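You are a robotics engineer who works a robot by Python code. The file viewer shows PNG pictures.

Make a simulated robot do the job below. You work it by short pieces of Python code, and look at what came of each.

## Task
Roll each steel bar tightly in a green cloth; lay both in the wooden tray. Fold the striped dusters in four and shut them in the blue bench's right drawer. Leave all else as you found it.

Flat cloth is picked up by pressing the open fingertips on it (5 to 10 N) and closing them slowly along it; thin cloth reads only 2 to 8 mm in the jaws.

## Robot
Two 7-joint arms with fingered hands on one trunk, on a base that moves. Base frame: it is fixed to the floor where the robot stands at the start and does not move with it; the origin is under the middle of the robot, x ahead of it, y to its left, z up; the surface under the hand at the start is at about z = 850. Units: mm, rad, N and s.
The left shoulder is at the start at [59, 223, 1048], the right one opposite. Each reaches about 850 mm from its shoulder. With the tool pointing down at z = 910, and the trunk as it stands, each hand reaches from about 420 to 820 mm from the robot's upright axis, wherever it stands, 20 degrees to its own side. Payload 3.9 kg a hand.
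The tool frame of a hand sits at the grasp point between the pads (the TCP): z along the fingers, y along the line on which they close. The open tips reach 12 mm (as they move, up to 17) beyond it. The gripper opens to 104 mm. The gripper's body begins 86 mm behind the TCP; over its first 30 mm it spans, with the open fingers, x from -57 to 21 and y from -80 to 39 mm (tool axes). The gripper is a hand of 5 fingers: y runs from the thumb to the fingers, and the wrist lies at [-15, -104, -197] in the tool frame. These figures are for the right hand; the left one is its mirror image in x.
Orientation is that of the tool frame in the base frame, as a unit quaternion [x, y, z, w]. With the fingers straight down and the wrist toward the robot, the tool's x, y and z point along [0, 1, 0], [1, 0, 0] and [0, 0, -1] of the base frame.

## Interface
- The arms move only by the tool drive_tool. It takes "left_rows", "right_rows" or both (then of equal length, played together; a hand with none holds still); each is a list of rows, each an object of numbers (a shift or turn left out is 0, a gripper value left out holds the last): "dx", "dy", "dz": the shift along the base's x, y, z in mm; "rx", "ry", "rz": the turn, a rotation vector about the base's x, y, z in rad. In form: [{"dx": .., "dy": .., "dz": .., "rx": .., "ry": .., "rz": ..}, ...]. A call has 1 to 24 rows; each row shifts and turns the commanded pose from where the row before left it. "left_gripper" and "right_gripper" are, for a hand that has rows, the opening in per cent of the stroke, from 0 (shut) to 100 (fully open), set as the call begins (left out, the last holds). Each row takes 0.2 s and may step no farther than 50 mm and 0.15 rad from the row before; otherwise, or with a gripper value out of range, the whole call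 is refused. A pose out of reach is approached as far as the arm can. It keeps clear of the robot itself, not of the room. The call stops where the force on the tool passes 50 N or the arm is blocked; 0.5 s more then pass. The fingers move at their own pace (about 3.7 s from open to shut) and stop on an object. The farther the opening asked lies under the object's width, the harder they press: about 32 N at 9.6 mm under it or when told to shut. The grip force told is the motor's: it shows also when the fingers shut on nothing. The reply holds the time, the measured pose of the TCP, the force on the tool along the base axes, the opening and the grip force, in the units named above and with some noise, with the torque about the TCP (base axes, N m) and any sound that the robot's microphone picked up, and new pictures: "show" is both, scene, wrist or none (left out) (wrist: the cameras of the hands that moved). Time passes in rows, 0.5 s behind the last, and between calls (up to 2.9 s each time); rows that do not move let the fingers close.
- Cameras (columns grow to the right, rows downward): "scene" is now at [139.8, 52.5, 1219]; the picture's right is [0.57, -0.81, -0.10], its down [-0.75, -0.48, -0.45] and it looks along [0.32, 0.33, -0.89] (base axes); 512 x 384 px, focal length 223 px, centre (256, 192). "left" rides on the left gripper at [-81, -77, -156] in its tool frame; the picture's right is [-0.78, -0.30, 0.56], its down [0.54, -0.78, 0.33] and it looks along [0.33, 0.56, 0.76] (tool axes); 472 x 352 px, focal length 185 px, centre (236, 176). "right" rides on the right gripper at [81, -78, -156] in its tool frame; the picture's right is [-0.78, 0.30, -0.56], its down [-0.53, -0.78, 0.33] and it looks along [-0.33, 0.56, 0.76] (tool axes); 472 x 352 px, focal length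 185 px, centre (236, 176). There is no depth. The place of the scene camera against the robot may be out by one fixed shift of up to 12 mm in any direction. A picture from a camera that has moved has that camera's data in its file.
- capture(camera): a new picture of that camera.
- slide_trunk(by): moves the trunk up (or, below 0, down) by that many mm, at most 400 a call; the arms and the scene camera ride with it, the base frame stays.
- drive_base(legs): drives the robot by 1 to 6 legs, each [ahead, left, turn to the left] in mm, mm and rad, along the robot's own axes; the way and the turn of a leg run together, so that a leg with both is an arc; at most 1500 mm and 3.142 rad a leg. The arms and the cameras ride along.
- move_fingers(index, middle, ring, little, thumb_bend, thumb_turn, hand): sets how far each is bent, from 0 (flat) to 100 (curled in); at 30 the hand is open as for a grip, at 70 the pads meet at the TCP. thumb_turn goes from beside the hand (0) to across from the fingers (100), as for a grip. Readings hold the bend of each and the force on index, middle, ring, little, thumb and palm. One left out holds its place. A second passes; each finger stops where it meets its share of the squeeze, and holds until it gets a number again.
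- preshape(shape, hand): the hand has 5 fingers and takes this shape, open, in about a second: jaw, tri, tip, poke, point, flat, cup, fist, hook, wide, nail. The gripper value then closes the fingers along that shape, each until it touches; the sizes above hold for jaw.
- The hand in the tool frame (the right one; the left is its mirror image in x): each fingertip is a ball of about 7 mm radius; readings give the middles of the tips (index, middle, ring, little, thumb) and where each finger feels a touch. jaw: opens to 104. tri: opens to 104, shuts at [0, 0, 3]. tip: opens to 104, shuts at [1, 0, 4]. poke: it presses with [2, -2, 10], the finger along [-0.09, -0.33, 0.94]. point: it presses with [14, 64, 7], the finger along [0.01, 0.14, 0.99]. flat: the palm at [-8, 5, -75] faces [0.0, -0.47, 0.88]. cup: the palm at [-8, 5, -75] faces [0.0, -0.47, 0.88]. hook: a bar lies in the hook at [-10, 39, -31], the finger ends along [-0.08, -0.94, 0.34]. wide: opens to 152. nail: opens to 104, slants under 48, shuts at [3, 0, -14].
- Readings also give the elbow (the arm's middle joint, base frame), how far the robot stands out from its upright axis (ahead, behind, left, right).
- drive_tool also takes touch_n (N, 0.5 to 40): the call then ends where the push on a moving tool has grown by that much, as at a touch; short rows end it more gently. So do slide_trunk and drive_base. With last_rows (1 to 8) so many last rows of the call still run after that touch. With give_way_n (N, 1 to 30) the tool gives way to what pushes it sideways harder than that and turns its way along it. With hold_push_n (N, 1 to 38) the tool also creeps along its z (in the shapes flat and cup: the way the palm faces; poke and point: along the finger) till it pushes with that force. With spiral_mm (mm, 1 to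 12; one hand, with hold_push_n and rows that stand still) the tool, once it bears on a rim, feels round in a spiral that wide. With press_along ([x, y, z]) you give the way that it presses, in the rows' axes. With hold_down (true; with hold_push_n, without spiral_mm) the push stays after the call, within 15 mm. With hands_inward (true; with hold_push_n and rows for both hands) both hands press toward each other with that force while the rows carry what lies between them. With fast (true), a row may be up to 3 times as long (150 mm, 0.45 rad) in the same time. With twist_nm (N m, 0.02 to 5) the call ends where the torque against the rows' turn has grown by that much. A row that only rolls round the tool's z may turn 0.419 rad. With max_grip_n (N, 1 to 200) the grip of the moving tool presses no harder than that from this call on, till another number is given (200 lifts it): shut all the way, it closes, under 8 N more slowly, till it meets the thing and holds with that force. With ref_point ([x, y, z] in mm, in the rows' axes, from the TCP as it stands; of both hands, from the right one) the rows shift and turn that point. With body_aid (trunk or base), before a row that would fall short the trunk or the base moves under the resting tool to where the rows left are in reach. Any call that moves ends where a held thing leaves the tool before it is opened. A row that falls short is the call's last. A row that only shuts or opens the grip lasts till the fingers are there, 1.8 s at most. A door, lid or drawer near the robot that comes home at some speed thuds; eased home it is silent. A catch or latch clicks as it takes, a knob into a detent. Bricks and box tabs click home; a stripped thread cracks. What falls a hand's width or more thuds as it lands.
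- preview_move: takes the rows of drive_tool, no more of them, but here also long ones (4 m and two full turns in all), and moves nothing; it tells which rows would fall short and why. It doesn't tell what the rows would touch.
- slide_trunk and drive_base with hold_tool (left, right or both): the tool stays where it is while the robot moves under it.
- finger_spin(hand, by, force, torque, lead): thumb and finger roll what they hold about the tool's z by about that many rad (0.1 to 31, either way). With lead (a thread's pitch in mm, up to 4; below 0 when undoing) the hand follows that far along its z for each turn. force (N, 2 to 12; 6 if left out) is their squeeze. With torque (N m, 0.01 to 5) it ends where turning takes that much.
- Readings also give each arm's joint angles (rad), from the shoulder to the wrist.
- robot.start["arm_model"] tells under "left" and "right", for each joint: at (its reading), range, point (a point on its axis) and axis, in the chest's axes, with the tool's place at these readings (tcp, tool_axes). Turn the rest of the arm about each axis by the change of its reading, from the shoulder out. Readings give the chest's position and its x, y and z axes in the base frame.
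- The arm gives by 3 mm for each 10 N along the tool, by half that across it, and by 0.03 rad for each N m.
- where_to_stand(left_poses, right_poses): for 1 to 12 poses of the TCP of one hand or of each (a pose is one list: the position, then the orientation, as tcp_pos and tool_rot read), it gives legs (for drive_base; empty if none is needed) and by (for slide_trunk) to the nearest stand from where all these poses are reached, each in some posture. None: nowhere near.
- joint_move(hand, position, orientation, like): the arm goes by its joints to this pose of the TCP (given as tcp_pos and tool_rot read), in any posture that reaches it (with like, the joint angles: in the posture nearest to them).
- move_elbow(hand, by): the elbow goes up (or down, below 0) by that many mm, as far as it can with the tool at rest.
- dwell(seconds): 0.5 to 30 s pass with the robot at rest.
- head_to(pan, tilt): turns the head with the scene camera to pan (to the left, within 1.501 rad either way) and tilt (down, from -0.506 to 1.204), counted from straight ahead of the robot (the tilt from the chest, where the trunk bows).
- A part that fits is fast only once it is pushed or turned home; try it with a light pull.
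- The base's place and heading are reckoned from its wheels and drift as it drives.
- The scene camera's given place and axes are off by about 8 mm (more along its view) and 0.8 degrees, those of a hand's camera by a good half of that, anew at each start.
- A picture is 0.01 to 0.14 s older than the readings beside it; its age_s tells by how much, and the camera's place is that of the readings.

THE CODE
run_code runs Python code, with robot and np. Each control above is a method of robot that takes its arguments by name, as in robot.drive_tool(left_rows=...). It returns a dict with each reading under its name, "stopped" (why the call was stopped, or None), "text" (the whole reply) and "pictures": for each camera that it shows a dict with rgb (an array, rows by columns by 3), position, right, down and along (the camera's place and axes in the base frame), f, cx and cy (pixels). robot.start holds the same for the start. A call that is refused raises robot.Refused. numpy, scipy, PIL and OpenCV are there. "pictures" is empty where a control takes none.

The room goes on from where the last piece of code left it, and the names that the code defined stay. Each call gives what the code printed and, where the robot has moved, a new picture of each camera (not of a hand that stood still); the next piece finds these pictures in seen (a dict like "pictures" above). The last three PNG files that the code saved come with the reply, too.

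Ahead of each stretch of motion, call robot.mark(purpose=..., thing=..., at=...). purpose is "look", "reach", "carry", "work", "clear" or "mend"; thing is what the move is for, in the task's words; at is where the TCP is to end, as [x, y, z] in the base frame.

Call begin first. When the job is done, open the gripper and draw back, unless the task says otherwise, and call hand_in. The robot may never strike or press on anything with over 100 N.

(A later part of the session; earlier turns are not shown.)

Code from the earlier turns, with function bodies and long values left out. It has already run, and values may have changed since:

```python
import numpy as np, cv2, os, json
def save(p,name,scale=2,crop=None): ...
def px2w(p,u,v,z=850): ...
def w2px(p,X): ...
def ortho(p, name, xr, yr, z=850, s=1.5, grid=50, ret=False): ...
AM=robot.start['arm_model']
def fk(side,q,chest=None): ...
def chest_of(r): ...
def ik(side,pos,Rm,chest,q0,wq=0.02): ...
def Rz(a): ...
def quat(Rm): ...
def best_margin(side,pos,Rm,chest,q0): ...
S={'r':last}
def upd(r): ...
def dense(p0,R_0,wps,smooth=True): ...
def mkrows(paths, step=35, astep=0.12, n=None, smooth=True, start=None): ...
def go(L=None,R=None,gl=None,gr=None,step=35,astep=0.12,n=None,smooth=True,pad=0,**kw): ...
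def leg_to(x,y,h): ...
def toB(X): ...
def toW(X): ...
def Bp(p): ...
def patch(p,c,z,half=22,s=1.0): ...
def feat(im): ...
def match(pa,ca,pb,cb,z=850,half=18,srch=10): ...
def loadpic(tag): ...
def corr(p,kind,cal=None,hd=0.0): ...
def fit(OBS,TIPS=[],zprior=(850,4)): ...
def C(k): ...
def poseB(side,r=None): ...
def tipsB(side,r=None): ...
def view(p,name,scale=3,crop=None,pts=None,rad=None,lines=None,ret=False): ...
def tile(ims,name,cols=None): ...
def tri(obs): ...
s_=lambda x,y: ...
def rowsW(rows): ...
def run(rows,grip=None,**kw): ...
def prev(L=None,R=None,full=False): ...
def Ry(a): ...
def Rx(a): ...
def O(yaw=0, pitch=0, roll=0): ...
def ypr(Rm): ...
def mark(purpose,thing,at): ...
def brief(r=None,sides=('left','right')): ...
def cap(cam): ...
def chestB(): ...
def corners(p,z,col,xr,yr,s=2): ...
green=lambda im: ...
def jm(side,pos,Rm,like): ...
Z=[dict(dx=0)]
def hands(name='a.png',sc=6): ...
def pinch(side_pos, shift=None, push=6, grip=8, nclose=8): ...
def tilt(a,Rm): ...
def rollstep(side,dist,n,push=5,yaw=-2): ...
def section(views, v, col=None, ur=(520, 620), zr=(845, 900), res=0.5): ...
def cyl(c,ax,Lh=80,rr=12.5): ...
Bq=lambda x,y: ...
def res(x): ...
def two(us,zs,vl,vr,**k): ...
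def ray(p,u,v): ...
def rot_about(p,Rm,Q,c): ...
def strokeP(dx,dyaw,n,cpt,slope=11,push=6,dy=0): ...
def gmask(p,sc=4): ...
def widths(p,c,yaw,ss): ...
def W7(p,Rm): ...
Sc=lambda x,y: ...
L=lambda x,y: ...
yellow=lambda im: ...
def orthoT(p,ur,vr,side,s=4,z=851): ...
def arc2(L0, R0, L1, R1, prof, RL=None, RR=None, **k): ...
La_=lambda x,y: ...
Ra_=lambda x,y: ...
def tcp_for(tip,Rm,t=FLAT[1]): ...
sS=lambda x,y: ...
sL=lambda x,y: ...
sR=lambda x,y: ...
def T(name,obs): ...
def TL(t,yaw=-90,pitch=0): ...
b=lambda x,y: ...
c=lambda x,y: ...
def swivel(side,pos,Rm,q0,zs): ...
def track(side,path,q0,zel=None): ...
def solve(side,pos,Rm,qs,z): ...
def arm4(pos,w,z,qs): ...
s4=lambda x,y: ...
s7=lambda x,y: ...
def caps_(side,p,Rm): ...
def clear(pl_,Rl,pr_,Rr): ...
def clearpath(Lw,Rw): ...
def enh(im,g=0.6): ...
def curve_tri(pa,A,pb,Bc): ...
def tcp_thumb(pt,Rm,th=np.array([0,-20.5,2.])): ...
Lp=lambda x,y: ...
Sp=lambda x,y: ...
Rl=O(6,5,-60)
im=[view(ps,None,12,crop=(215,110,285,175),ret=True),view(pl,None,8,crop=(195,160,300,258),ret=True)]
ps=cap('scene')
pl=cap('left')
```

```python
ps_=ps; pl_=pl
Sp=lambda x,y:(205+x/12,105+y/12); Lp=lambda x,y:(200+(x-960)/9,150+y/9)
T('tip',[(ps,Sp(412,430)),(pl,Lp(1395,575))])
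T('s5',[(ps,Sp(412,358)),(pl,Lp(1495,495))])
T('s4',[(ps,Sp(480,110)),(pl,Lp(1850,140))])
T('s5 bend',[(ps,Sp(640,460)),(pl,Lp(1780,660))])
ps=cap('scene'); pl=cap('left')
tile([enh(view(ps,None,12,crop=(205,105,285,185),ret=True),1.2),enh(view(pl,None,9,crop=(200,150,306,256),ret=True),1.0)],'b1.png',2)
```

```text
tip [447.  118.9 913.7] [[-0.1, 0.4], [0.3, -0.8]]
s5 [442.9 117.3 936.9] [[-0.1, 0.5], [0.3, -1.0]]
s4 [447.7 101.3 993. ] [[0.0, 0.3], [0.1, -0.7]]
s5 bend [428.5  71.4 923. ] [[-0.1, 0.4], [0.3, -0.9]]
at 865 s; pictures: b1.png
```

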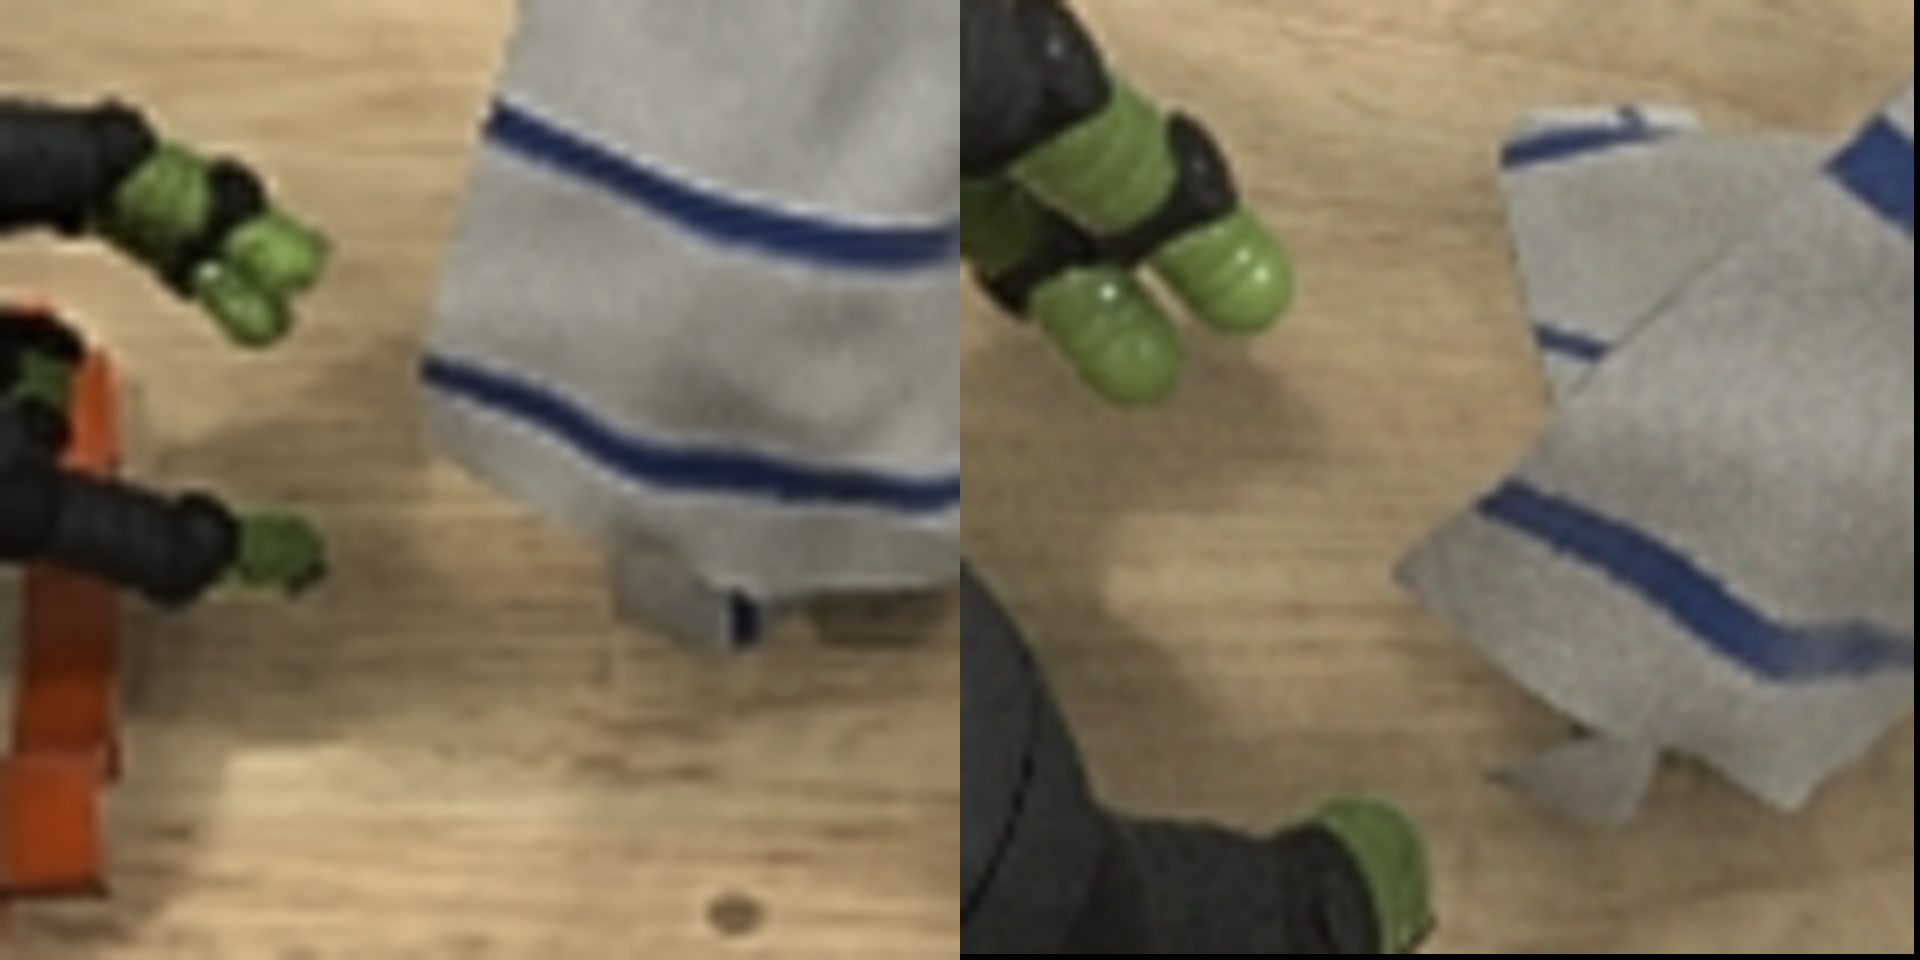

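View /workdir/runs/start0/b1.png

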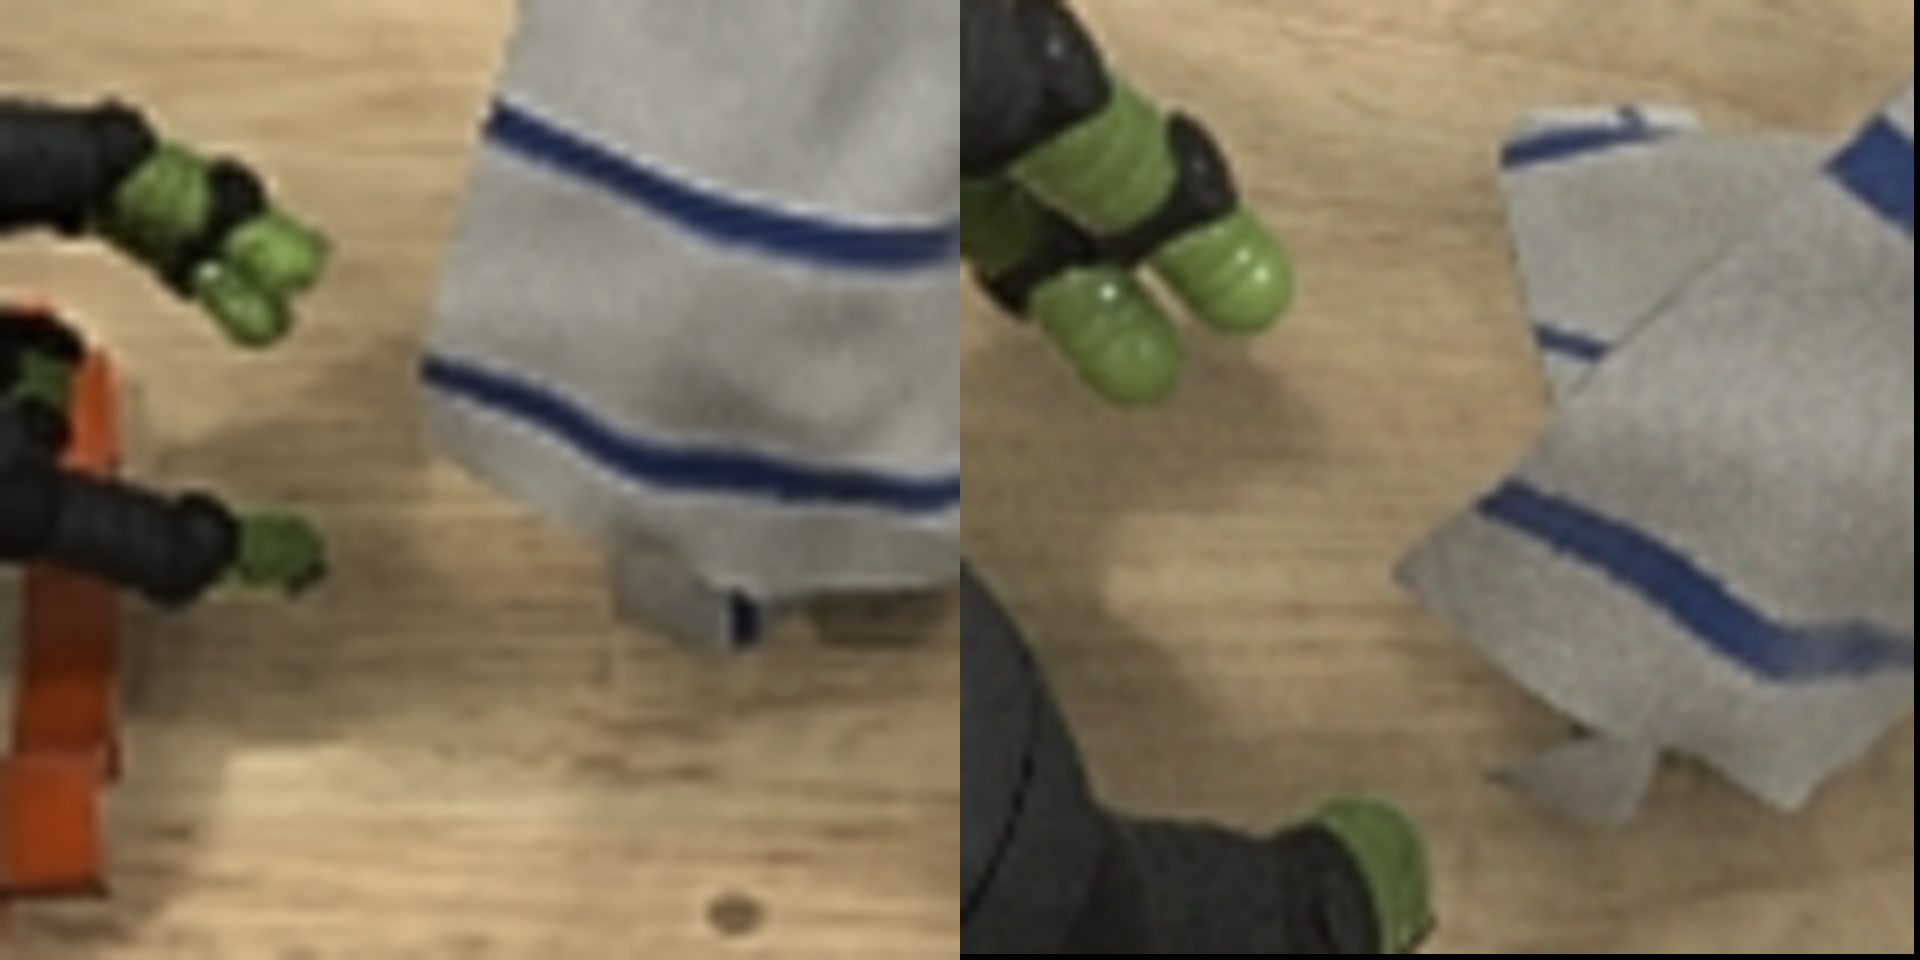

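```python
mark('reach','white and blue striped duster',[443,104,925])
Rl=O(-6,5,-60)
prev(L=[(np.array([443,104,925.]),Rl)])
go(L=[(np.array([444,128,926.]),O(0,5,-60)),(np.array([443,104,925.]),Rl)],step=12,pad=1)
brief(sides=['left']); print(tipsB('left').round())
ps=cap('scene'); pl=cap('left')
tile([enh(view(ps,None,12,crop=(205,105,285,185),ret=True),1.2),enh(view(pl,None,9,crop=(200,150,306,256),ret=True),1.0)],'a_o.png',2)
```

```text
PREV: every row is in reach
t 866.4 stopped: None
  left [443.7 103.4 924.6] [ -6.1   5.3 -60.1] F [0.4 0.3 0.2] gap 54.4 grip 0.1 ff [0.0, 0.0, 0.0, 0.1, 0.0, 0.0] elb [146. 516. 980.] m 0.71 j4
[[476.  92. 933.]
 [478. 101. 918.]
 [443. 165. 930.]
 [443. 176. 924.]
 [409. 105. 920.]]
at 866 s; pictures: scene, left, a_o.png
```

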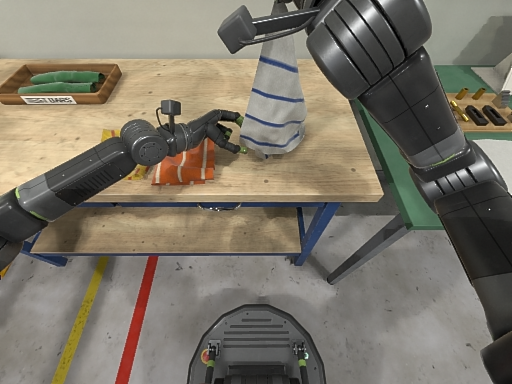

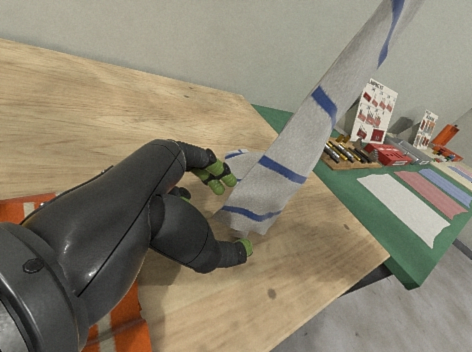

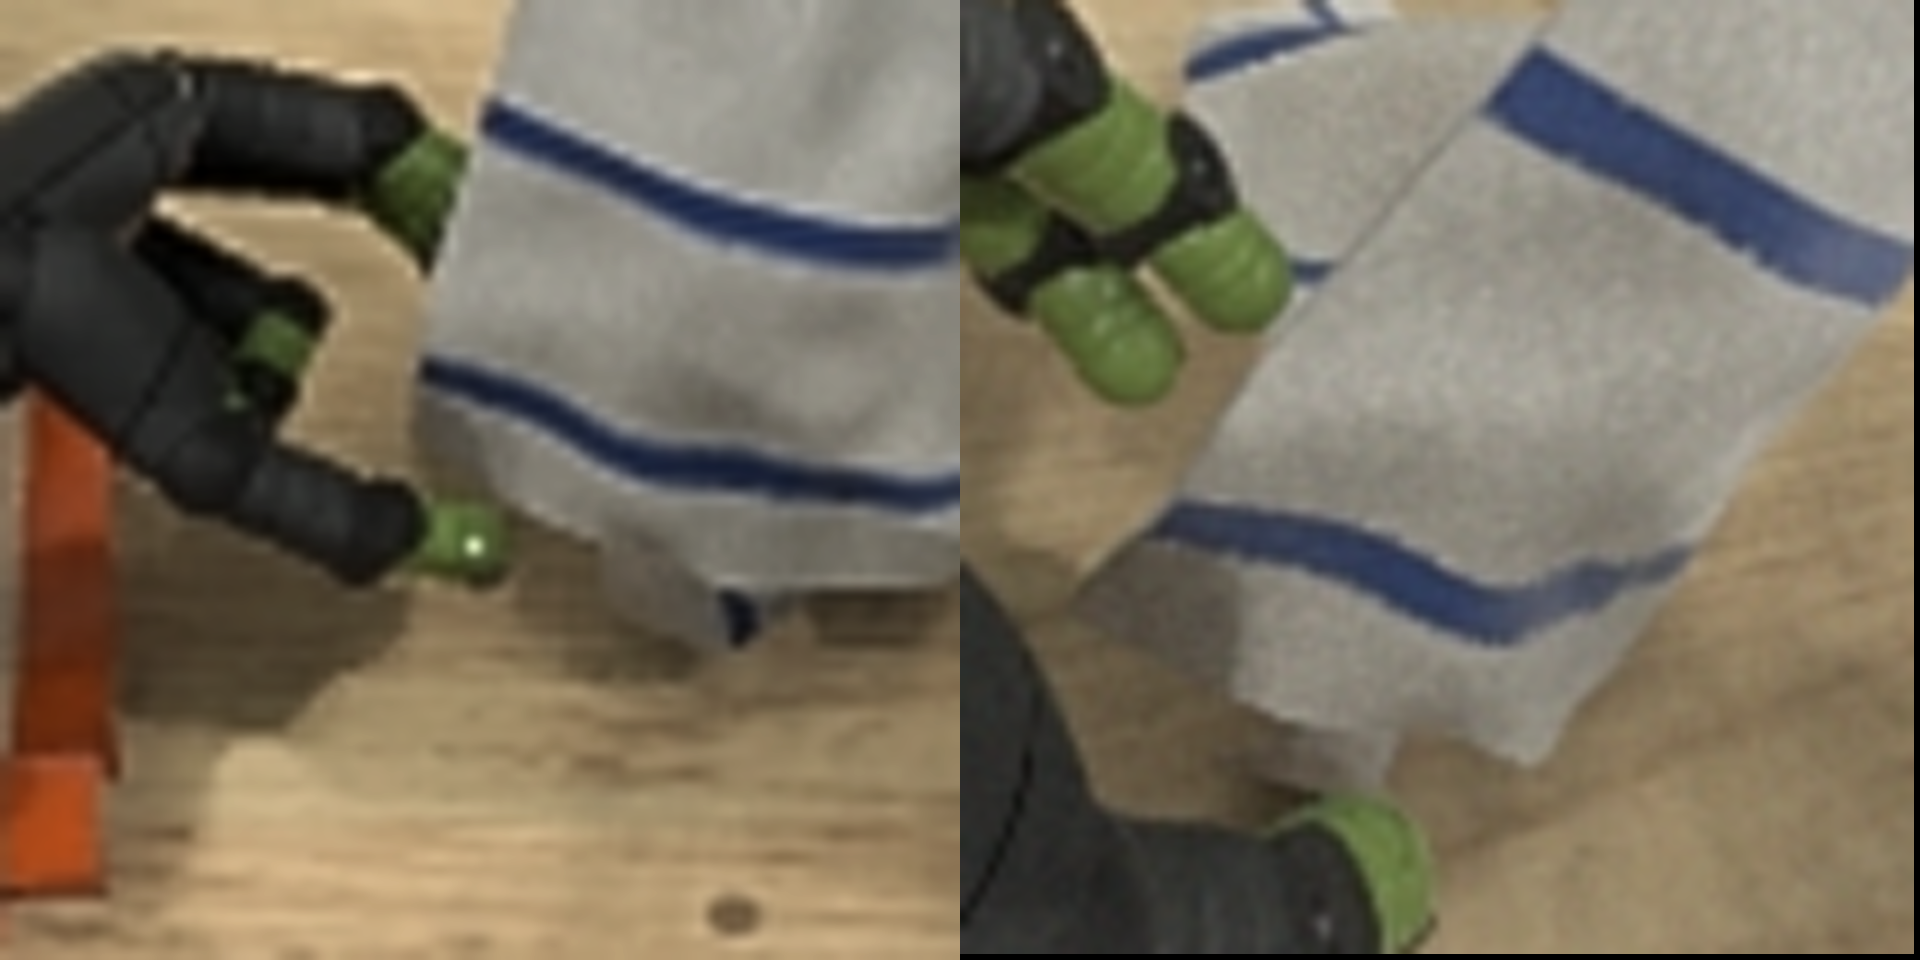

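```python
run({'left':[dict(dy=1),dict(dy=1),dict(dy=1)]+Z*8},{'left':0},max_grip_n=11)
brief(sides=['left']); print(S['r']['left_fingertips'])
ps=cap('scene'); pl=cap('left')
tile([enh(view(ps,None,12,crop=(205,105,285,185),ret=True),1.2),enh(view(pl,None,9,crop=(200,150,306,256),ret=True),1.0)],'a_o.png',2)
```

```text
t 869.1 stopped: None
  left [443.5 106.6 925.5] [ -6.1   5.3 -60.1] F [ 0.5  0.1 -0.2] gap 0.0 grip 11.0 ff [0.1, 0.0, 0.0, 0.1, 0.0, 0.0] elb [145. 518. 981.] m 0.71 j4
[[-8.5, 1.5, 4.1], [7.9, 1.1, 4.8], [24.3, -7.0, -57.0], [36.6, -7.2, -63.3], [-0.9, -9.3, 3.9]]
at 870 s; pictures: scene, left, a_o.png
```

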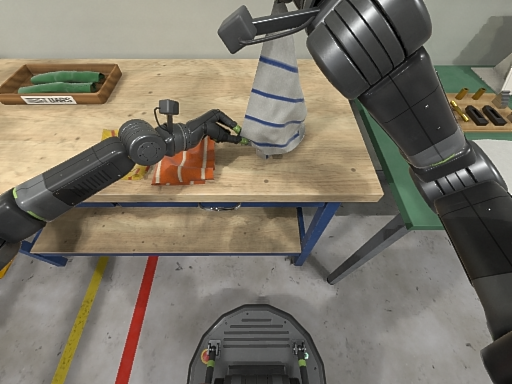

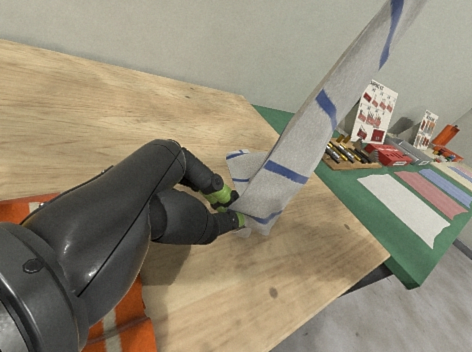

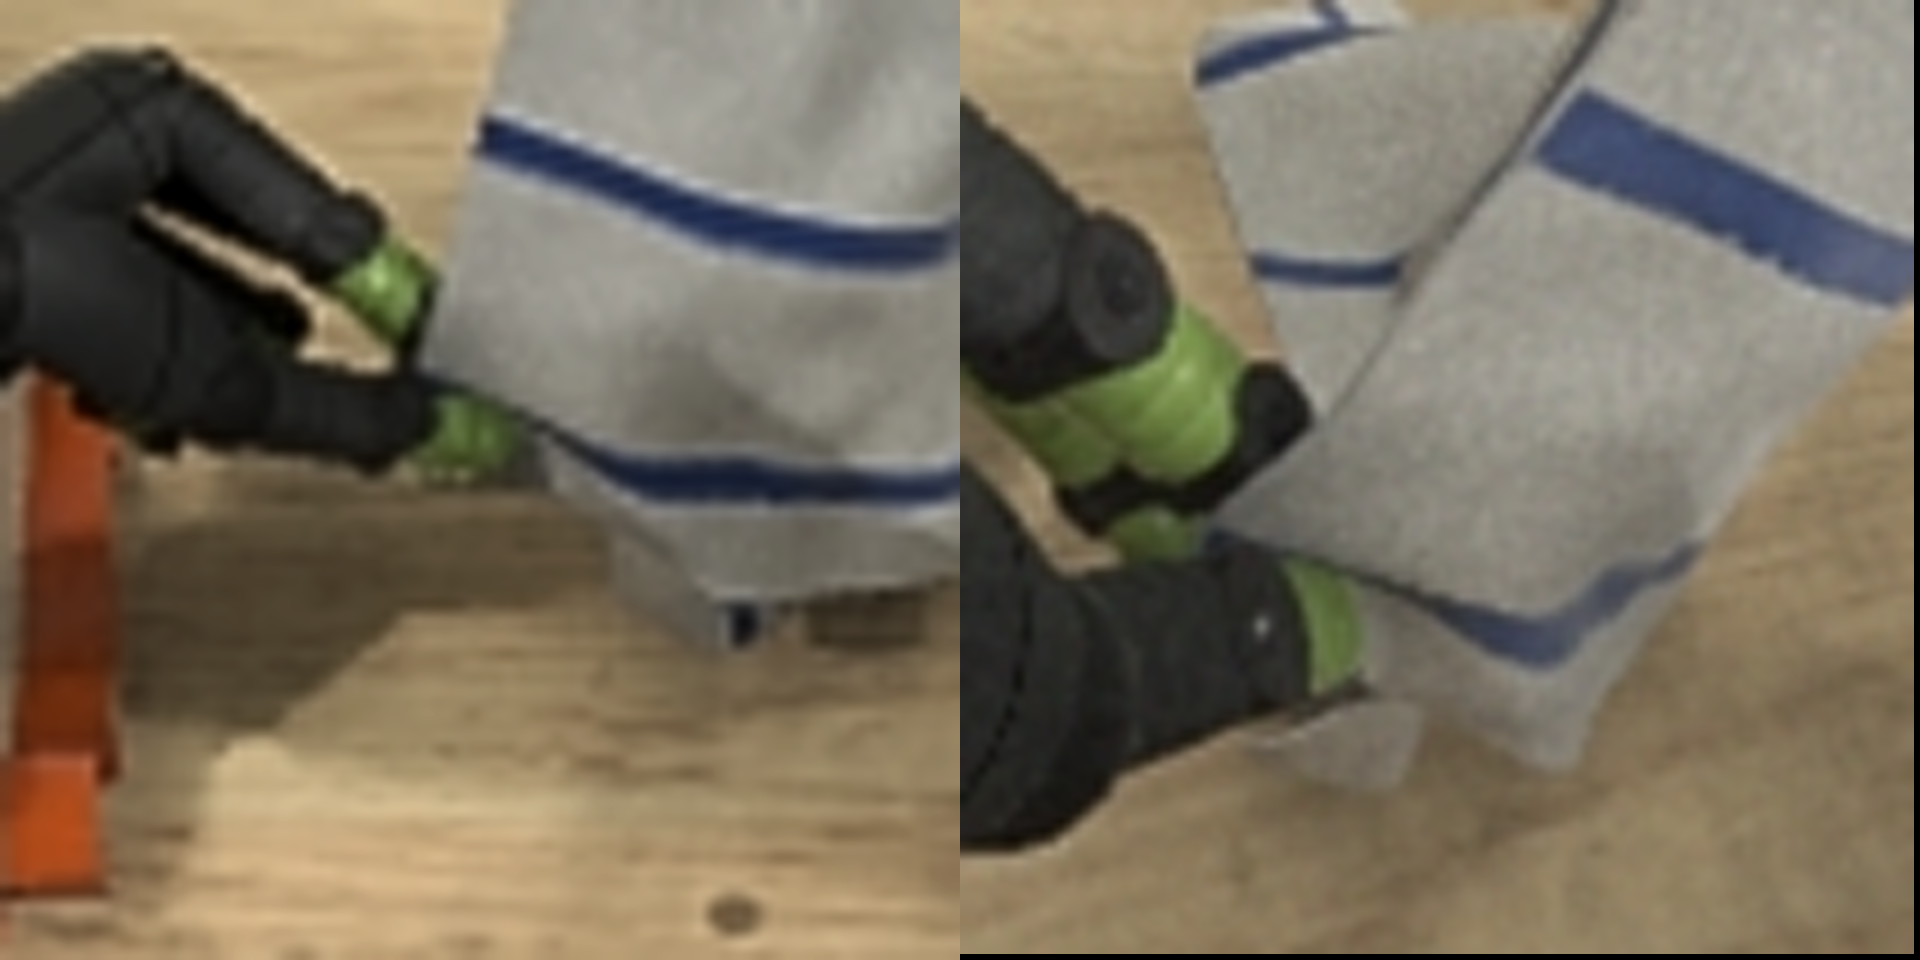

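```python
Lw=[];Rw=[]
for th,u,zR,Rl,Rr in [(35,438,1213,O(-6,12,-44),O(18,50,4)),(60,425,1228,O(-6,22,-24),O(27,44,9)),(80,410,1236,O(-6,30,-7),O(33,40,13)),(90,400,1238,O(-6,33,0),O(35,38,15))]:
    s,c=np.sin(np.radians(th)),np.cos(np.radians(th))
    Lw.append((np.array([u,108,zR-268*c]),Rl)); Rw.append((np.array([u+3,108-268*s,zR]),Rr))
clearpath(Lw,Rw); prev(L=Lw,R=Rw)
mark('work','white and blue striped duster',[400,108,1238])
```

```text
clear [(np.float64(171.0), 0, 0), (np.float64(201.5), 0, 0), (np.float64(216.4), 4, 5), (np.float64(223.7), 4, 5)]
PREV: every row is in reach
at 870 s; pictures: scene
```

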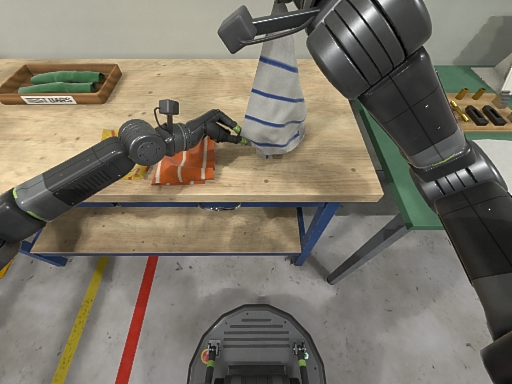

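```python
go(L=Lw,R=Rw,step=22,pad=3)
brief(); print(S['r']['left_fingertips'],S['r']['right_fingertips'])
ps=cap('scene'); pl=cap('left'); pr=cap('right')
view(ps,'a_s.png',3,crop=(100,0,512,260))
tile([view(pl,None,2,ret=True),view(pr,None,2,ret=True)],'a_lr.png',2)
```

```text
t 874.4 stopped: None
  left [ 399.8  108.  1237.4] [-5.9 32.6 -0. ] F [ 0.5  0.2 -0.8] gap 0.0 grip 10.8 ff [0.0, 0.1, 0.1, 0.1, 0.1, 0.0] elb [ 227.  419. 1222.] m 0.27 j6
  right [ 402.5 -160.7 1238. ] [35.  38.1 15.1] F [ 0.2 -0.   0.1] gap 0.0 grip 3.3 ff [0.0, 0.1, 0.0, 0.0, 0.0, 0.0] elb [ 153. -394. 1054.] m 0.66 j6
[[-8.6, 2.0, 4.3], [9.2, -0.4, 4.4], [24.6, -5.1, -65.2], [38.1, -4.8, -70.4], [-1.5, -8.0, 3.4]] [[10.0, 3.9, 4.0], [-9.9, 2.1, 3.7], [-24.1, -5.8, -61.1], [-36.3, -7.0, -65.8], [0.1, -2.3, 1.4]]
at 876 s; pictures: scene, right, left, a_s.png, a_lr.png
```

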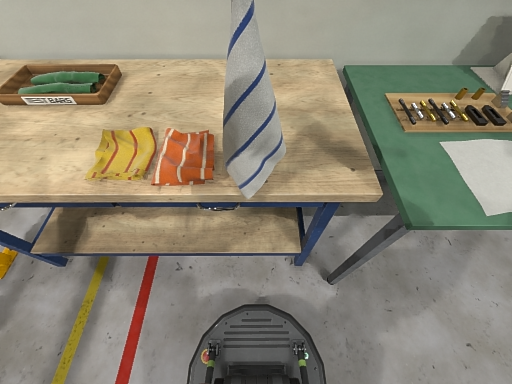

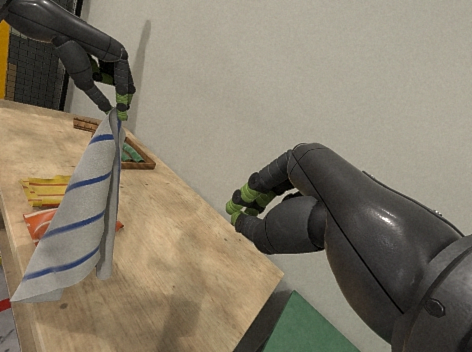

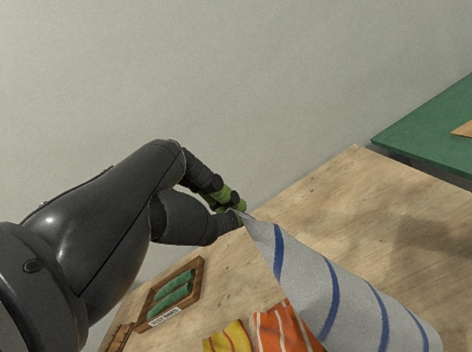

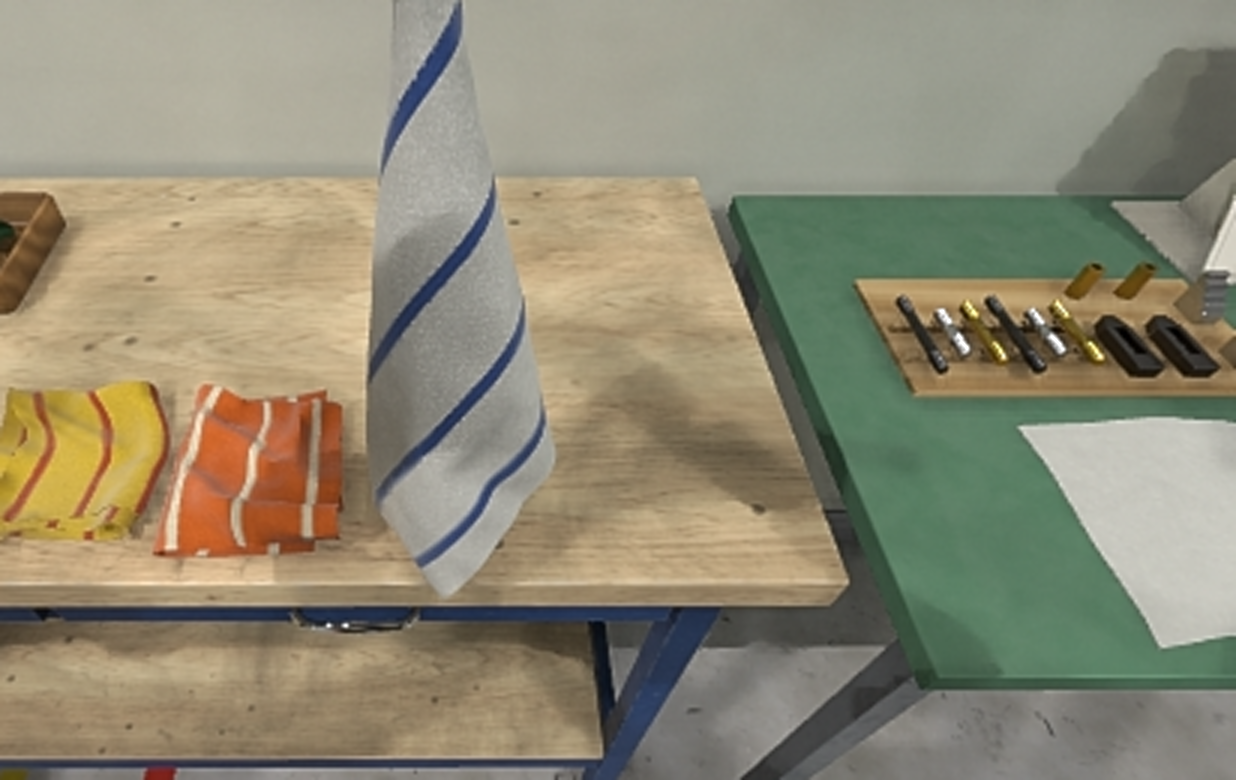

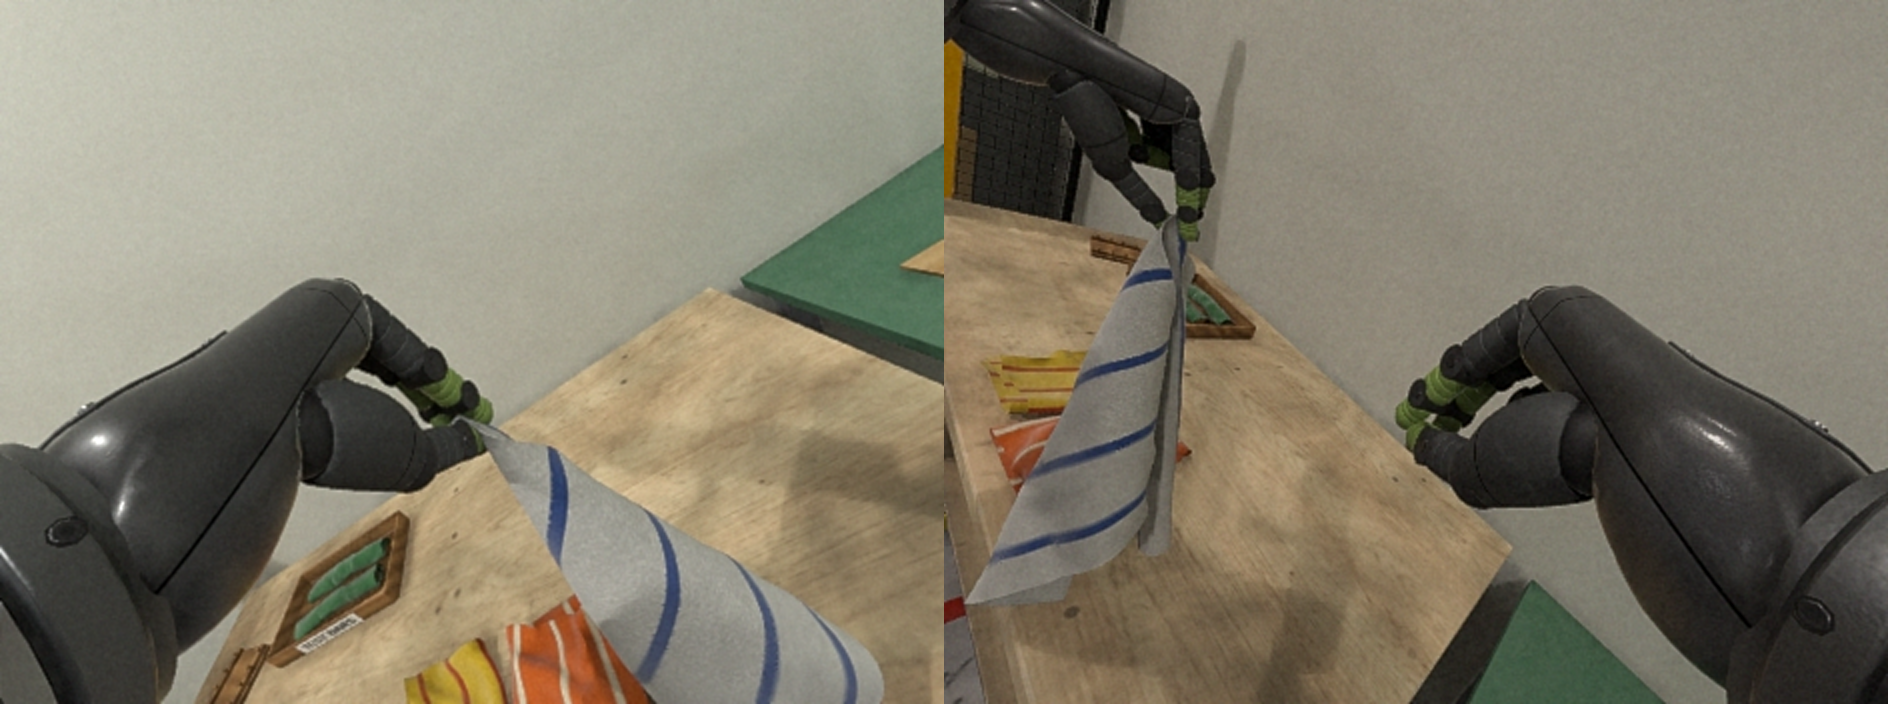

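```python
ps=cap('scene'); pr=cap('right'); pl=cap('left')
T('tip',[(ps,(248.3,199)),(pr,(12,301.5))])
T('s1 end',[(ps,(240,187.7)),(pr,(24.5,279))])
T('s2 end',[(ps,(226.5,166)),(pr,(44,237))])
T('s1 mid',[(ps,(260,166)),(pr,(68,268))])
T('s1 far',[(ps,(281.5,139)),(pr,(100,250))])
tile([view(ps,None,7,crop=(200,80,320,220),ret=True),view(pr,None,5,crop=(0,120,180,320),ret=True)],'b1.png',2)
print(S['r']['left_joint angles'],S['r']['right_joint angles'])
print(AM['right']['range'])
```

```text
tip [305.3  92.7 865.7] [[0.2, 0.3], [0.5, -0.6]]
s1 end [320.6 111.5 890.9] [[0.1, 0.2], [0.2, -0.2]]
s2 end [341.5 140.3 951.5] [[-1.4, -2.6], [-2.8, 3.1]]
s1 mid [362.3  69.3 928.2] [[-1.5, -2.8], [-3.2, 4.0]]
s1 far [383.5  28.  997.1] [[-2.5, -6.0], [-5.5, 7.3]]
[1.995, 0.431, -1.115, 1.957, 0.86, -1.733, 1.206] [1.293, 0.86, -0.195, 1.763, 1.611, -1.346, 0.124]
[[-1.15192, 2.96706], [-0.40143, 2.56563], [-2.56563, 2.56563], [0.03491, 2.51327], [-2.86234, 2.86234], [-2.00713, 2.00713], [-3.00197, 3.00197]]
at 880 s; pictures: b1.png
```

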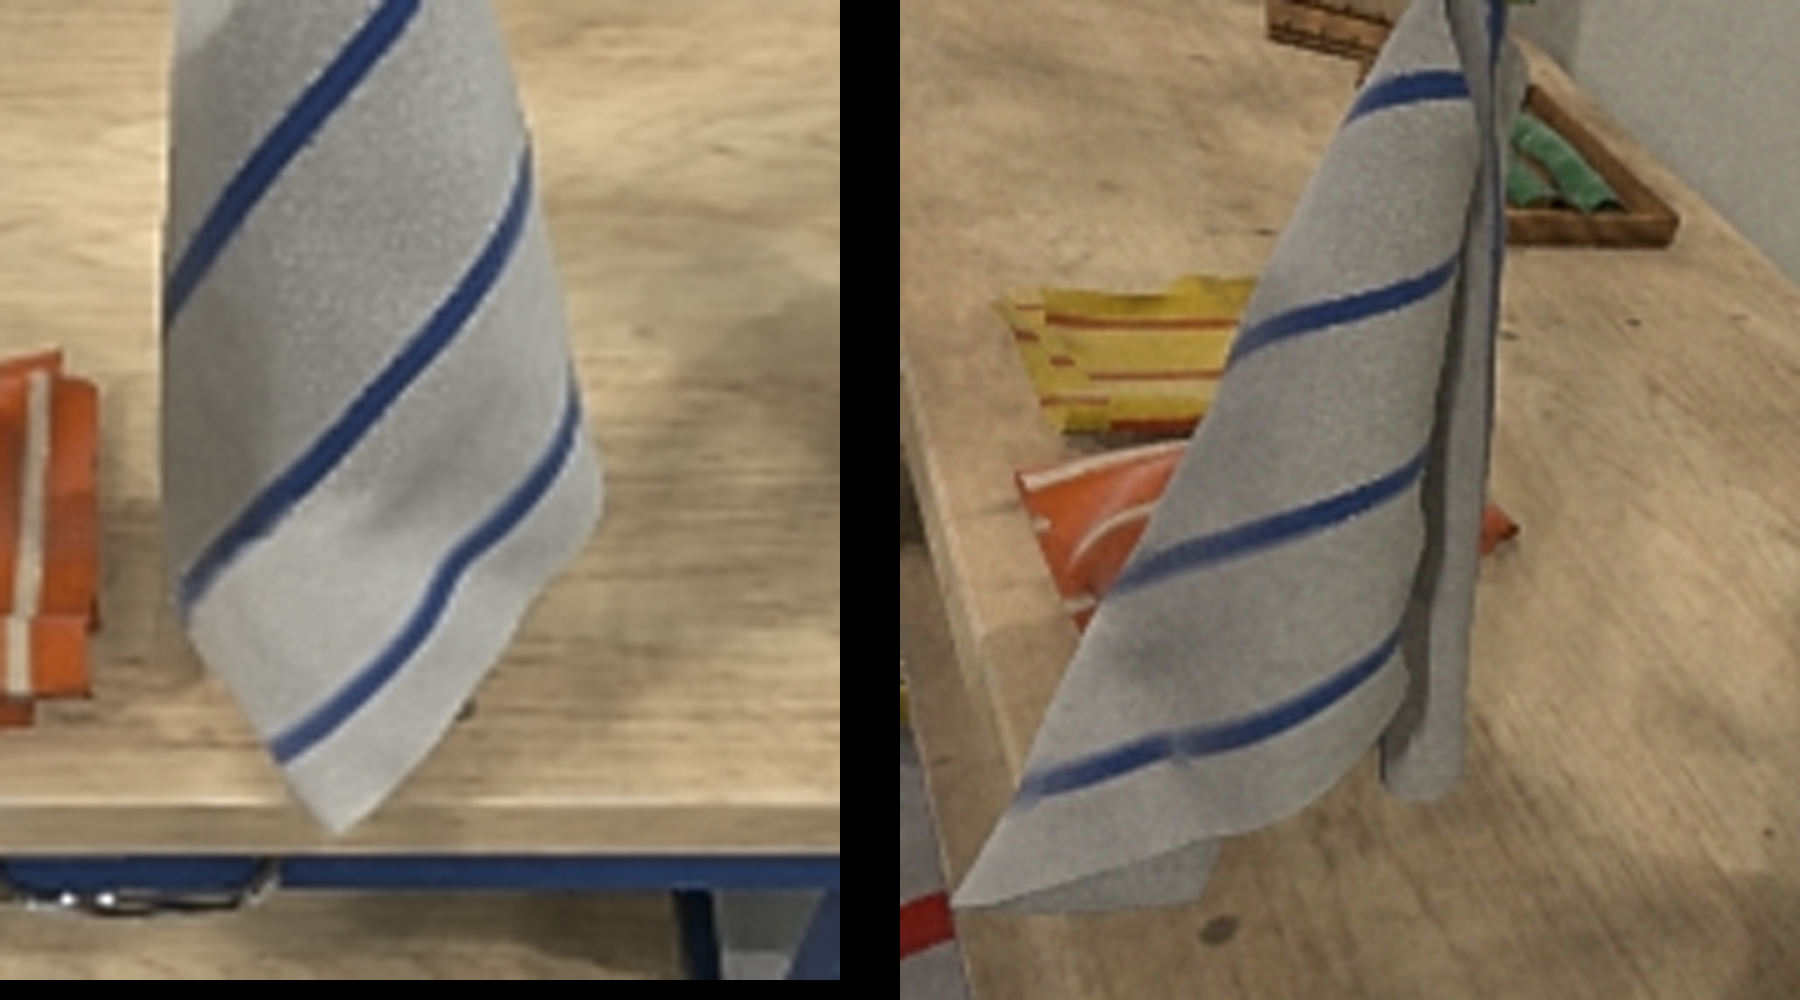

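View /workdir/runs/start0/b1.png

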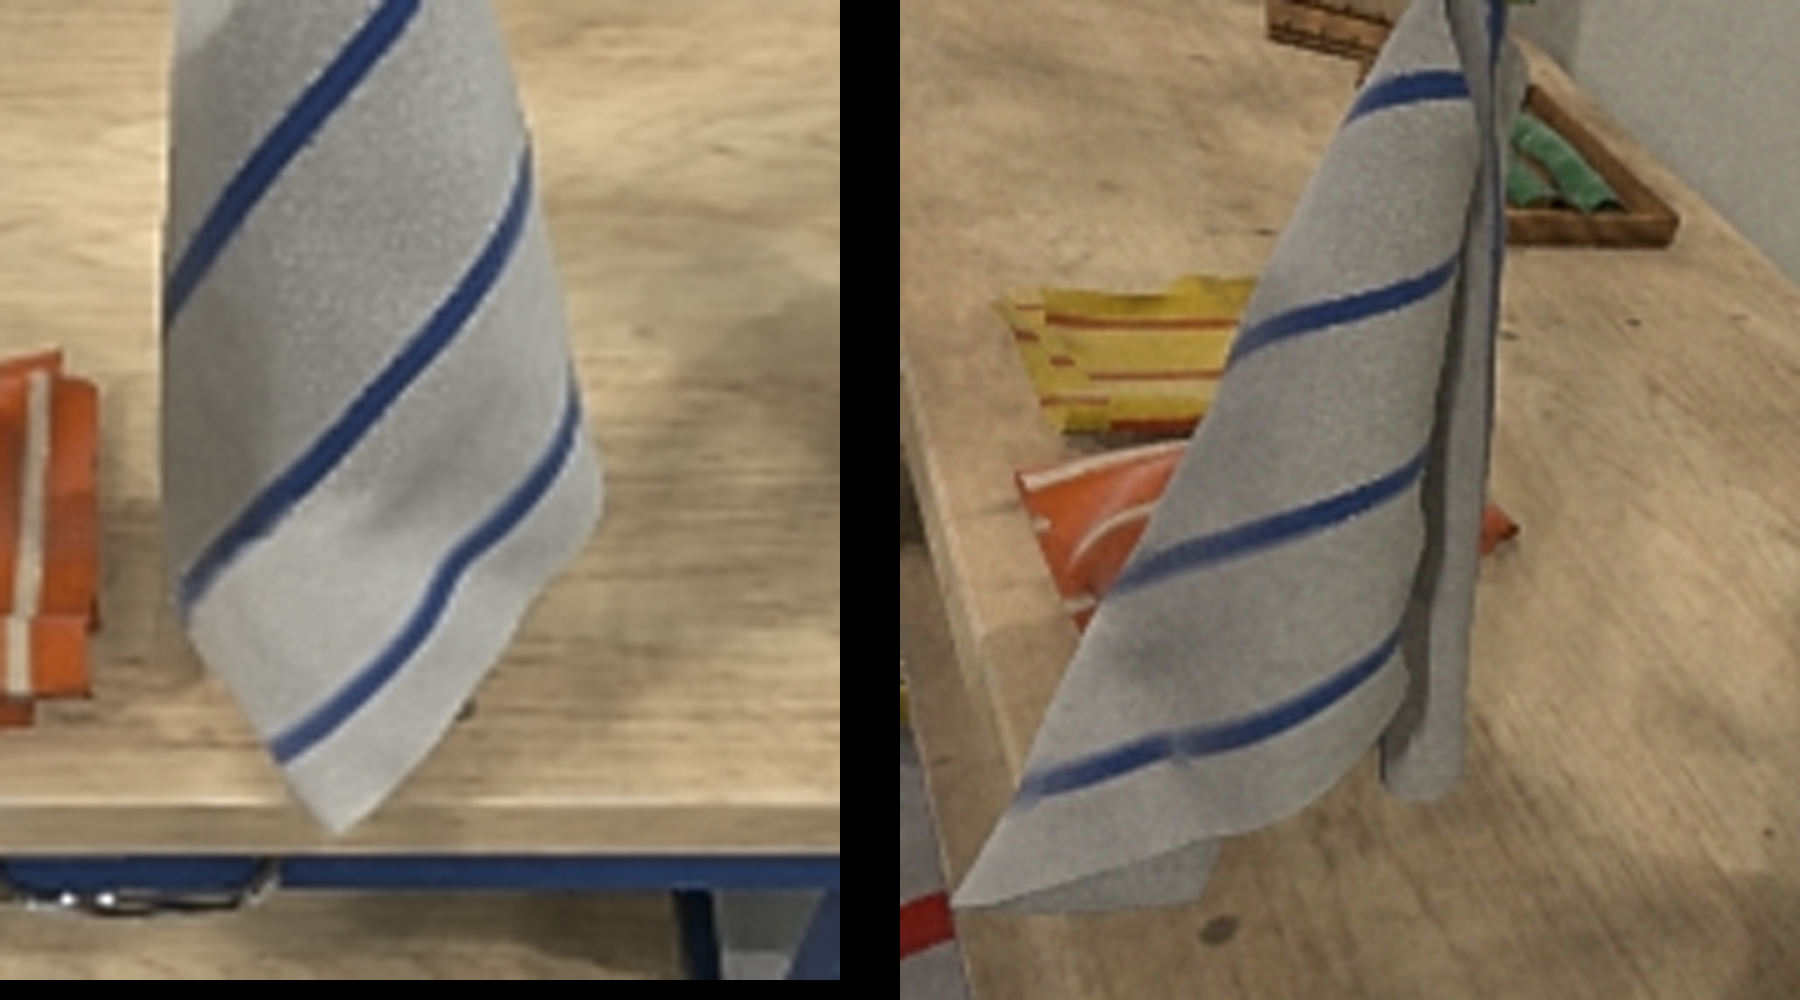

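```python
Lw=[(np.array([440,85,1238.]),O(-35,33)),(np.array([465,60,1225.]),O(-65,33)),(np.array([462,15,1190.]),O(-75,33))]
Rw=[(np.array([415,-175,1150.]),O(25,28,25)),(np.array([430,-175,1050.]),O(12,16,40)),(np.array([440,-160,965.]),O(3,8,52))]
clearpath(Lw,Rw); prev(L=Lw,R=Rw)
mark('mend','white and blue striped duster',[462,15,1190])
go(L=Lw,R=Rw,gr=50,step=26,astep=0.11,pad=3)
brief()
ps=cap('scene'); pr=cap('right')
tile([view(ps,None,5,crop=(190,10,380,200),ret=True),view(pr,None,3,crop=(0,20,330,340),ret=True)],'a_o.png',2)
```

```text
clear [(np.float64(224.9), 4, 4), (np.float64(228.6), 5, 4), (np.float64(238.7), 5, 4)]
PREV: every row is in reach
t 884.5 stopped: None
  left [ 461.9   15.2 1190.1] [-75.   33.2   0.1] F [ 0.6  0.4 -0.6] gap 0.0 grip 10.9 ff [0.0, 0.1, 0.0, 0.0, 0.0, 0.0] elb [ 257.  385. 1116.] m 0.71 j2
  right [ 439.6 -159.7  965.2] [ 3.2  7.8 52.1] F [-0.2  0.   0.2] gap 52.4 grip 0.1 ff [0.0, 0.0, 0.0, 0.0, 0.0, 0.1] elb [  63. -394.  932.] m 0.74 j4
at 885 s; pictures: scene, right, left, a_o.png
```

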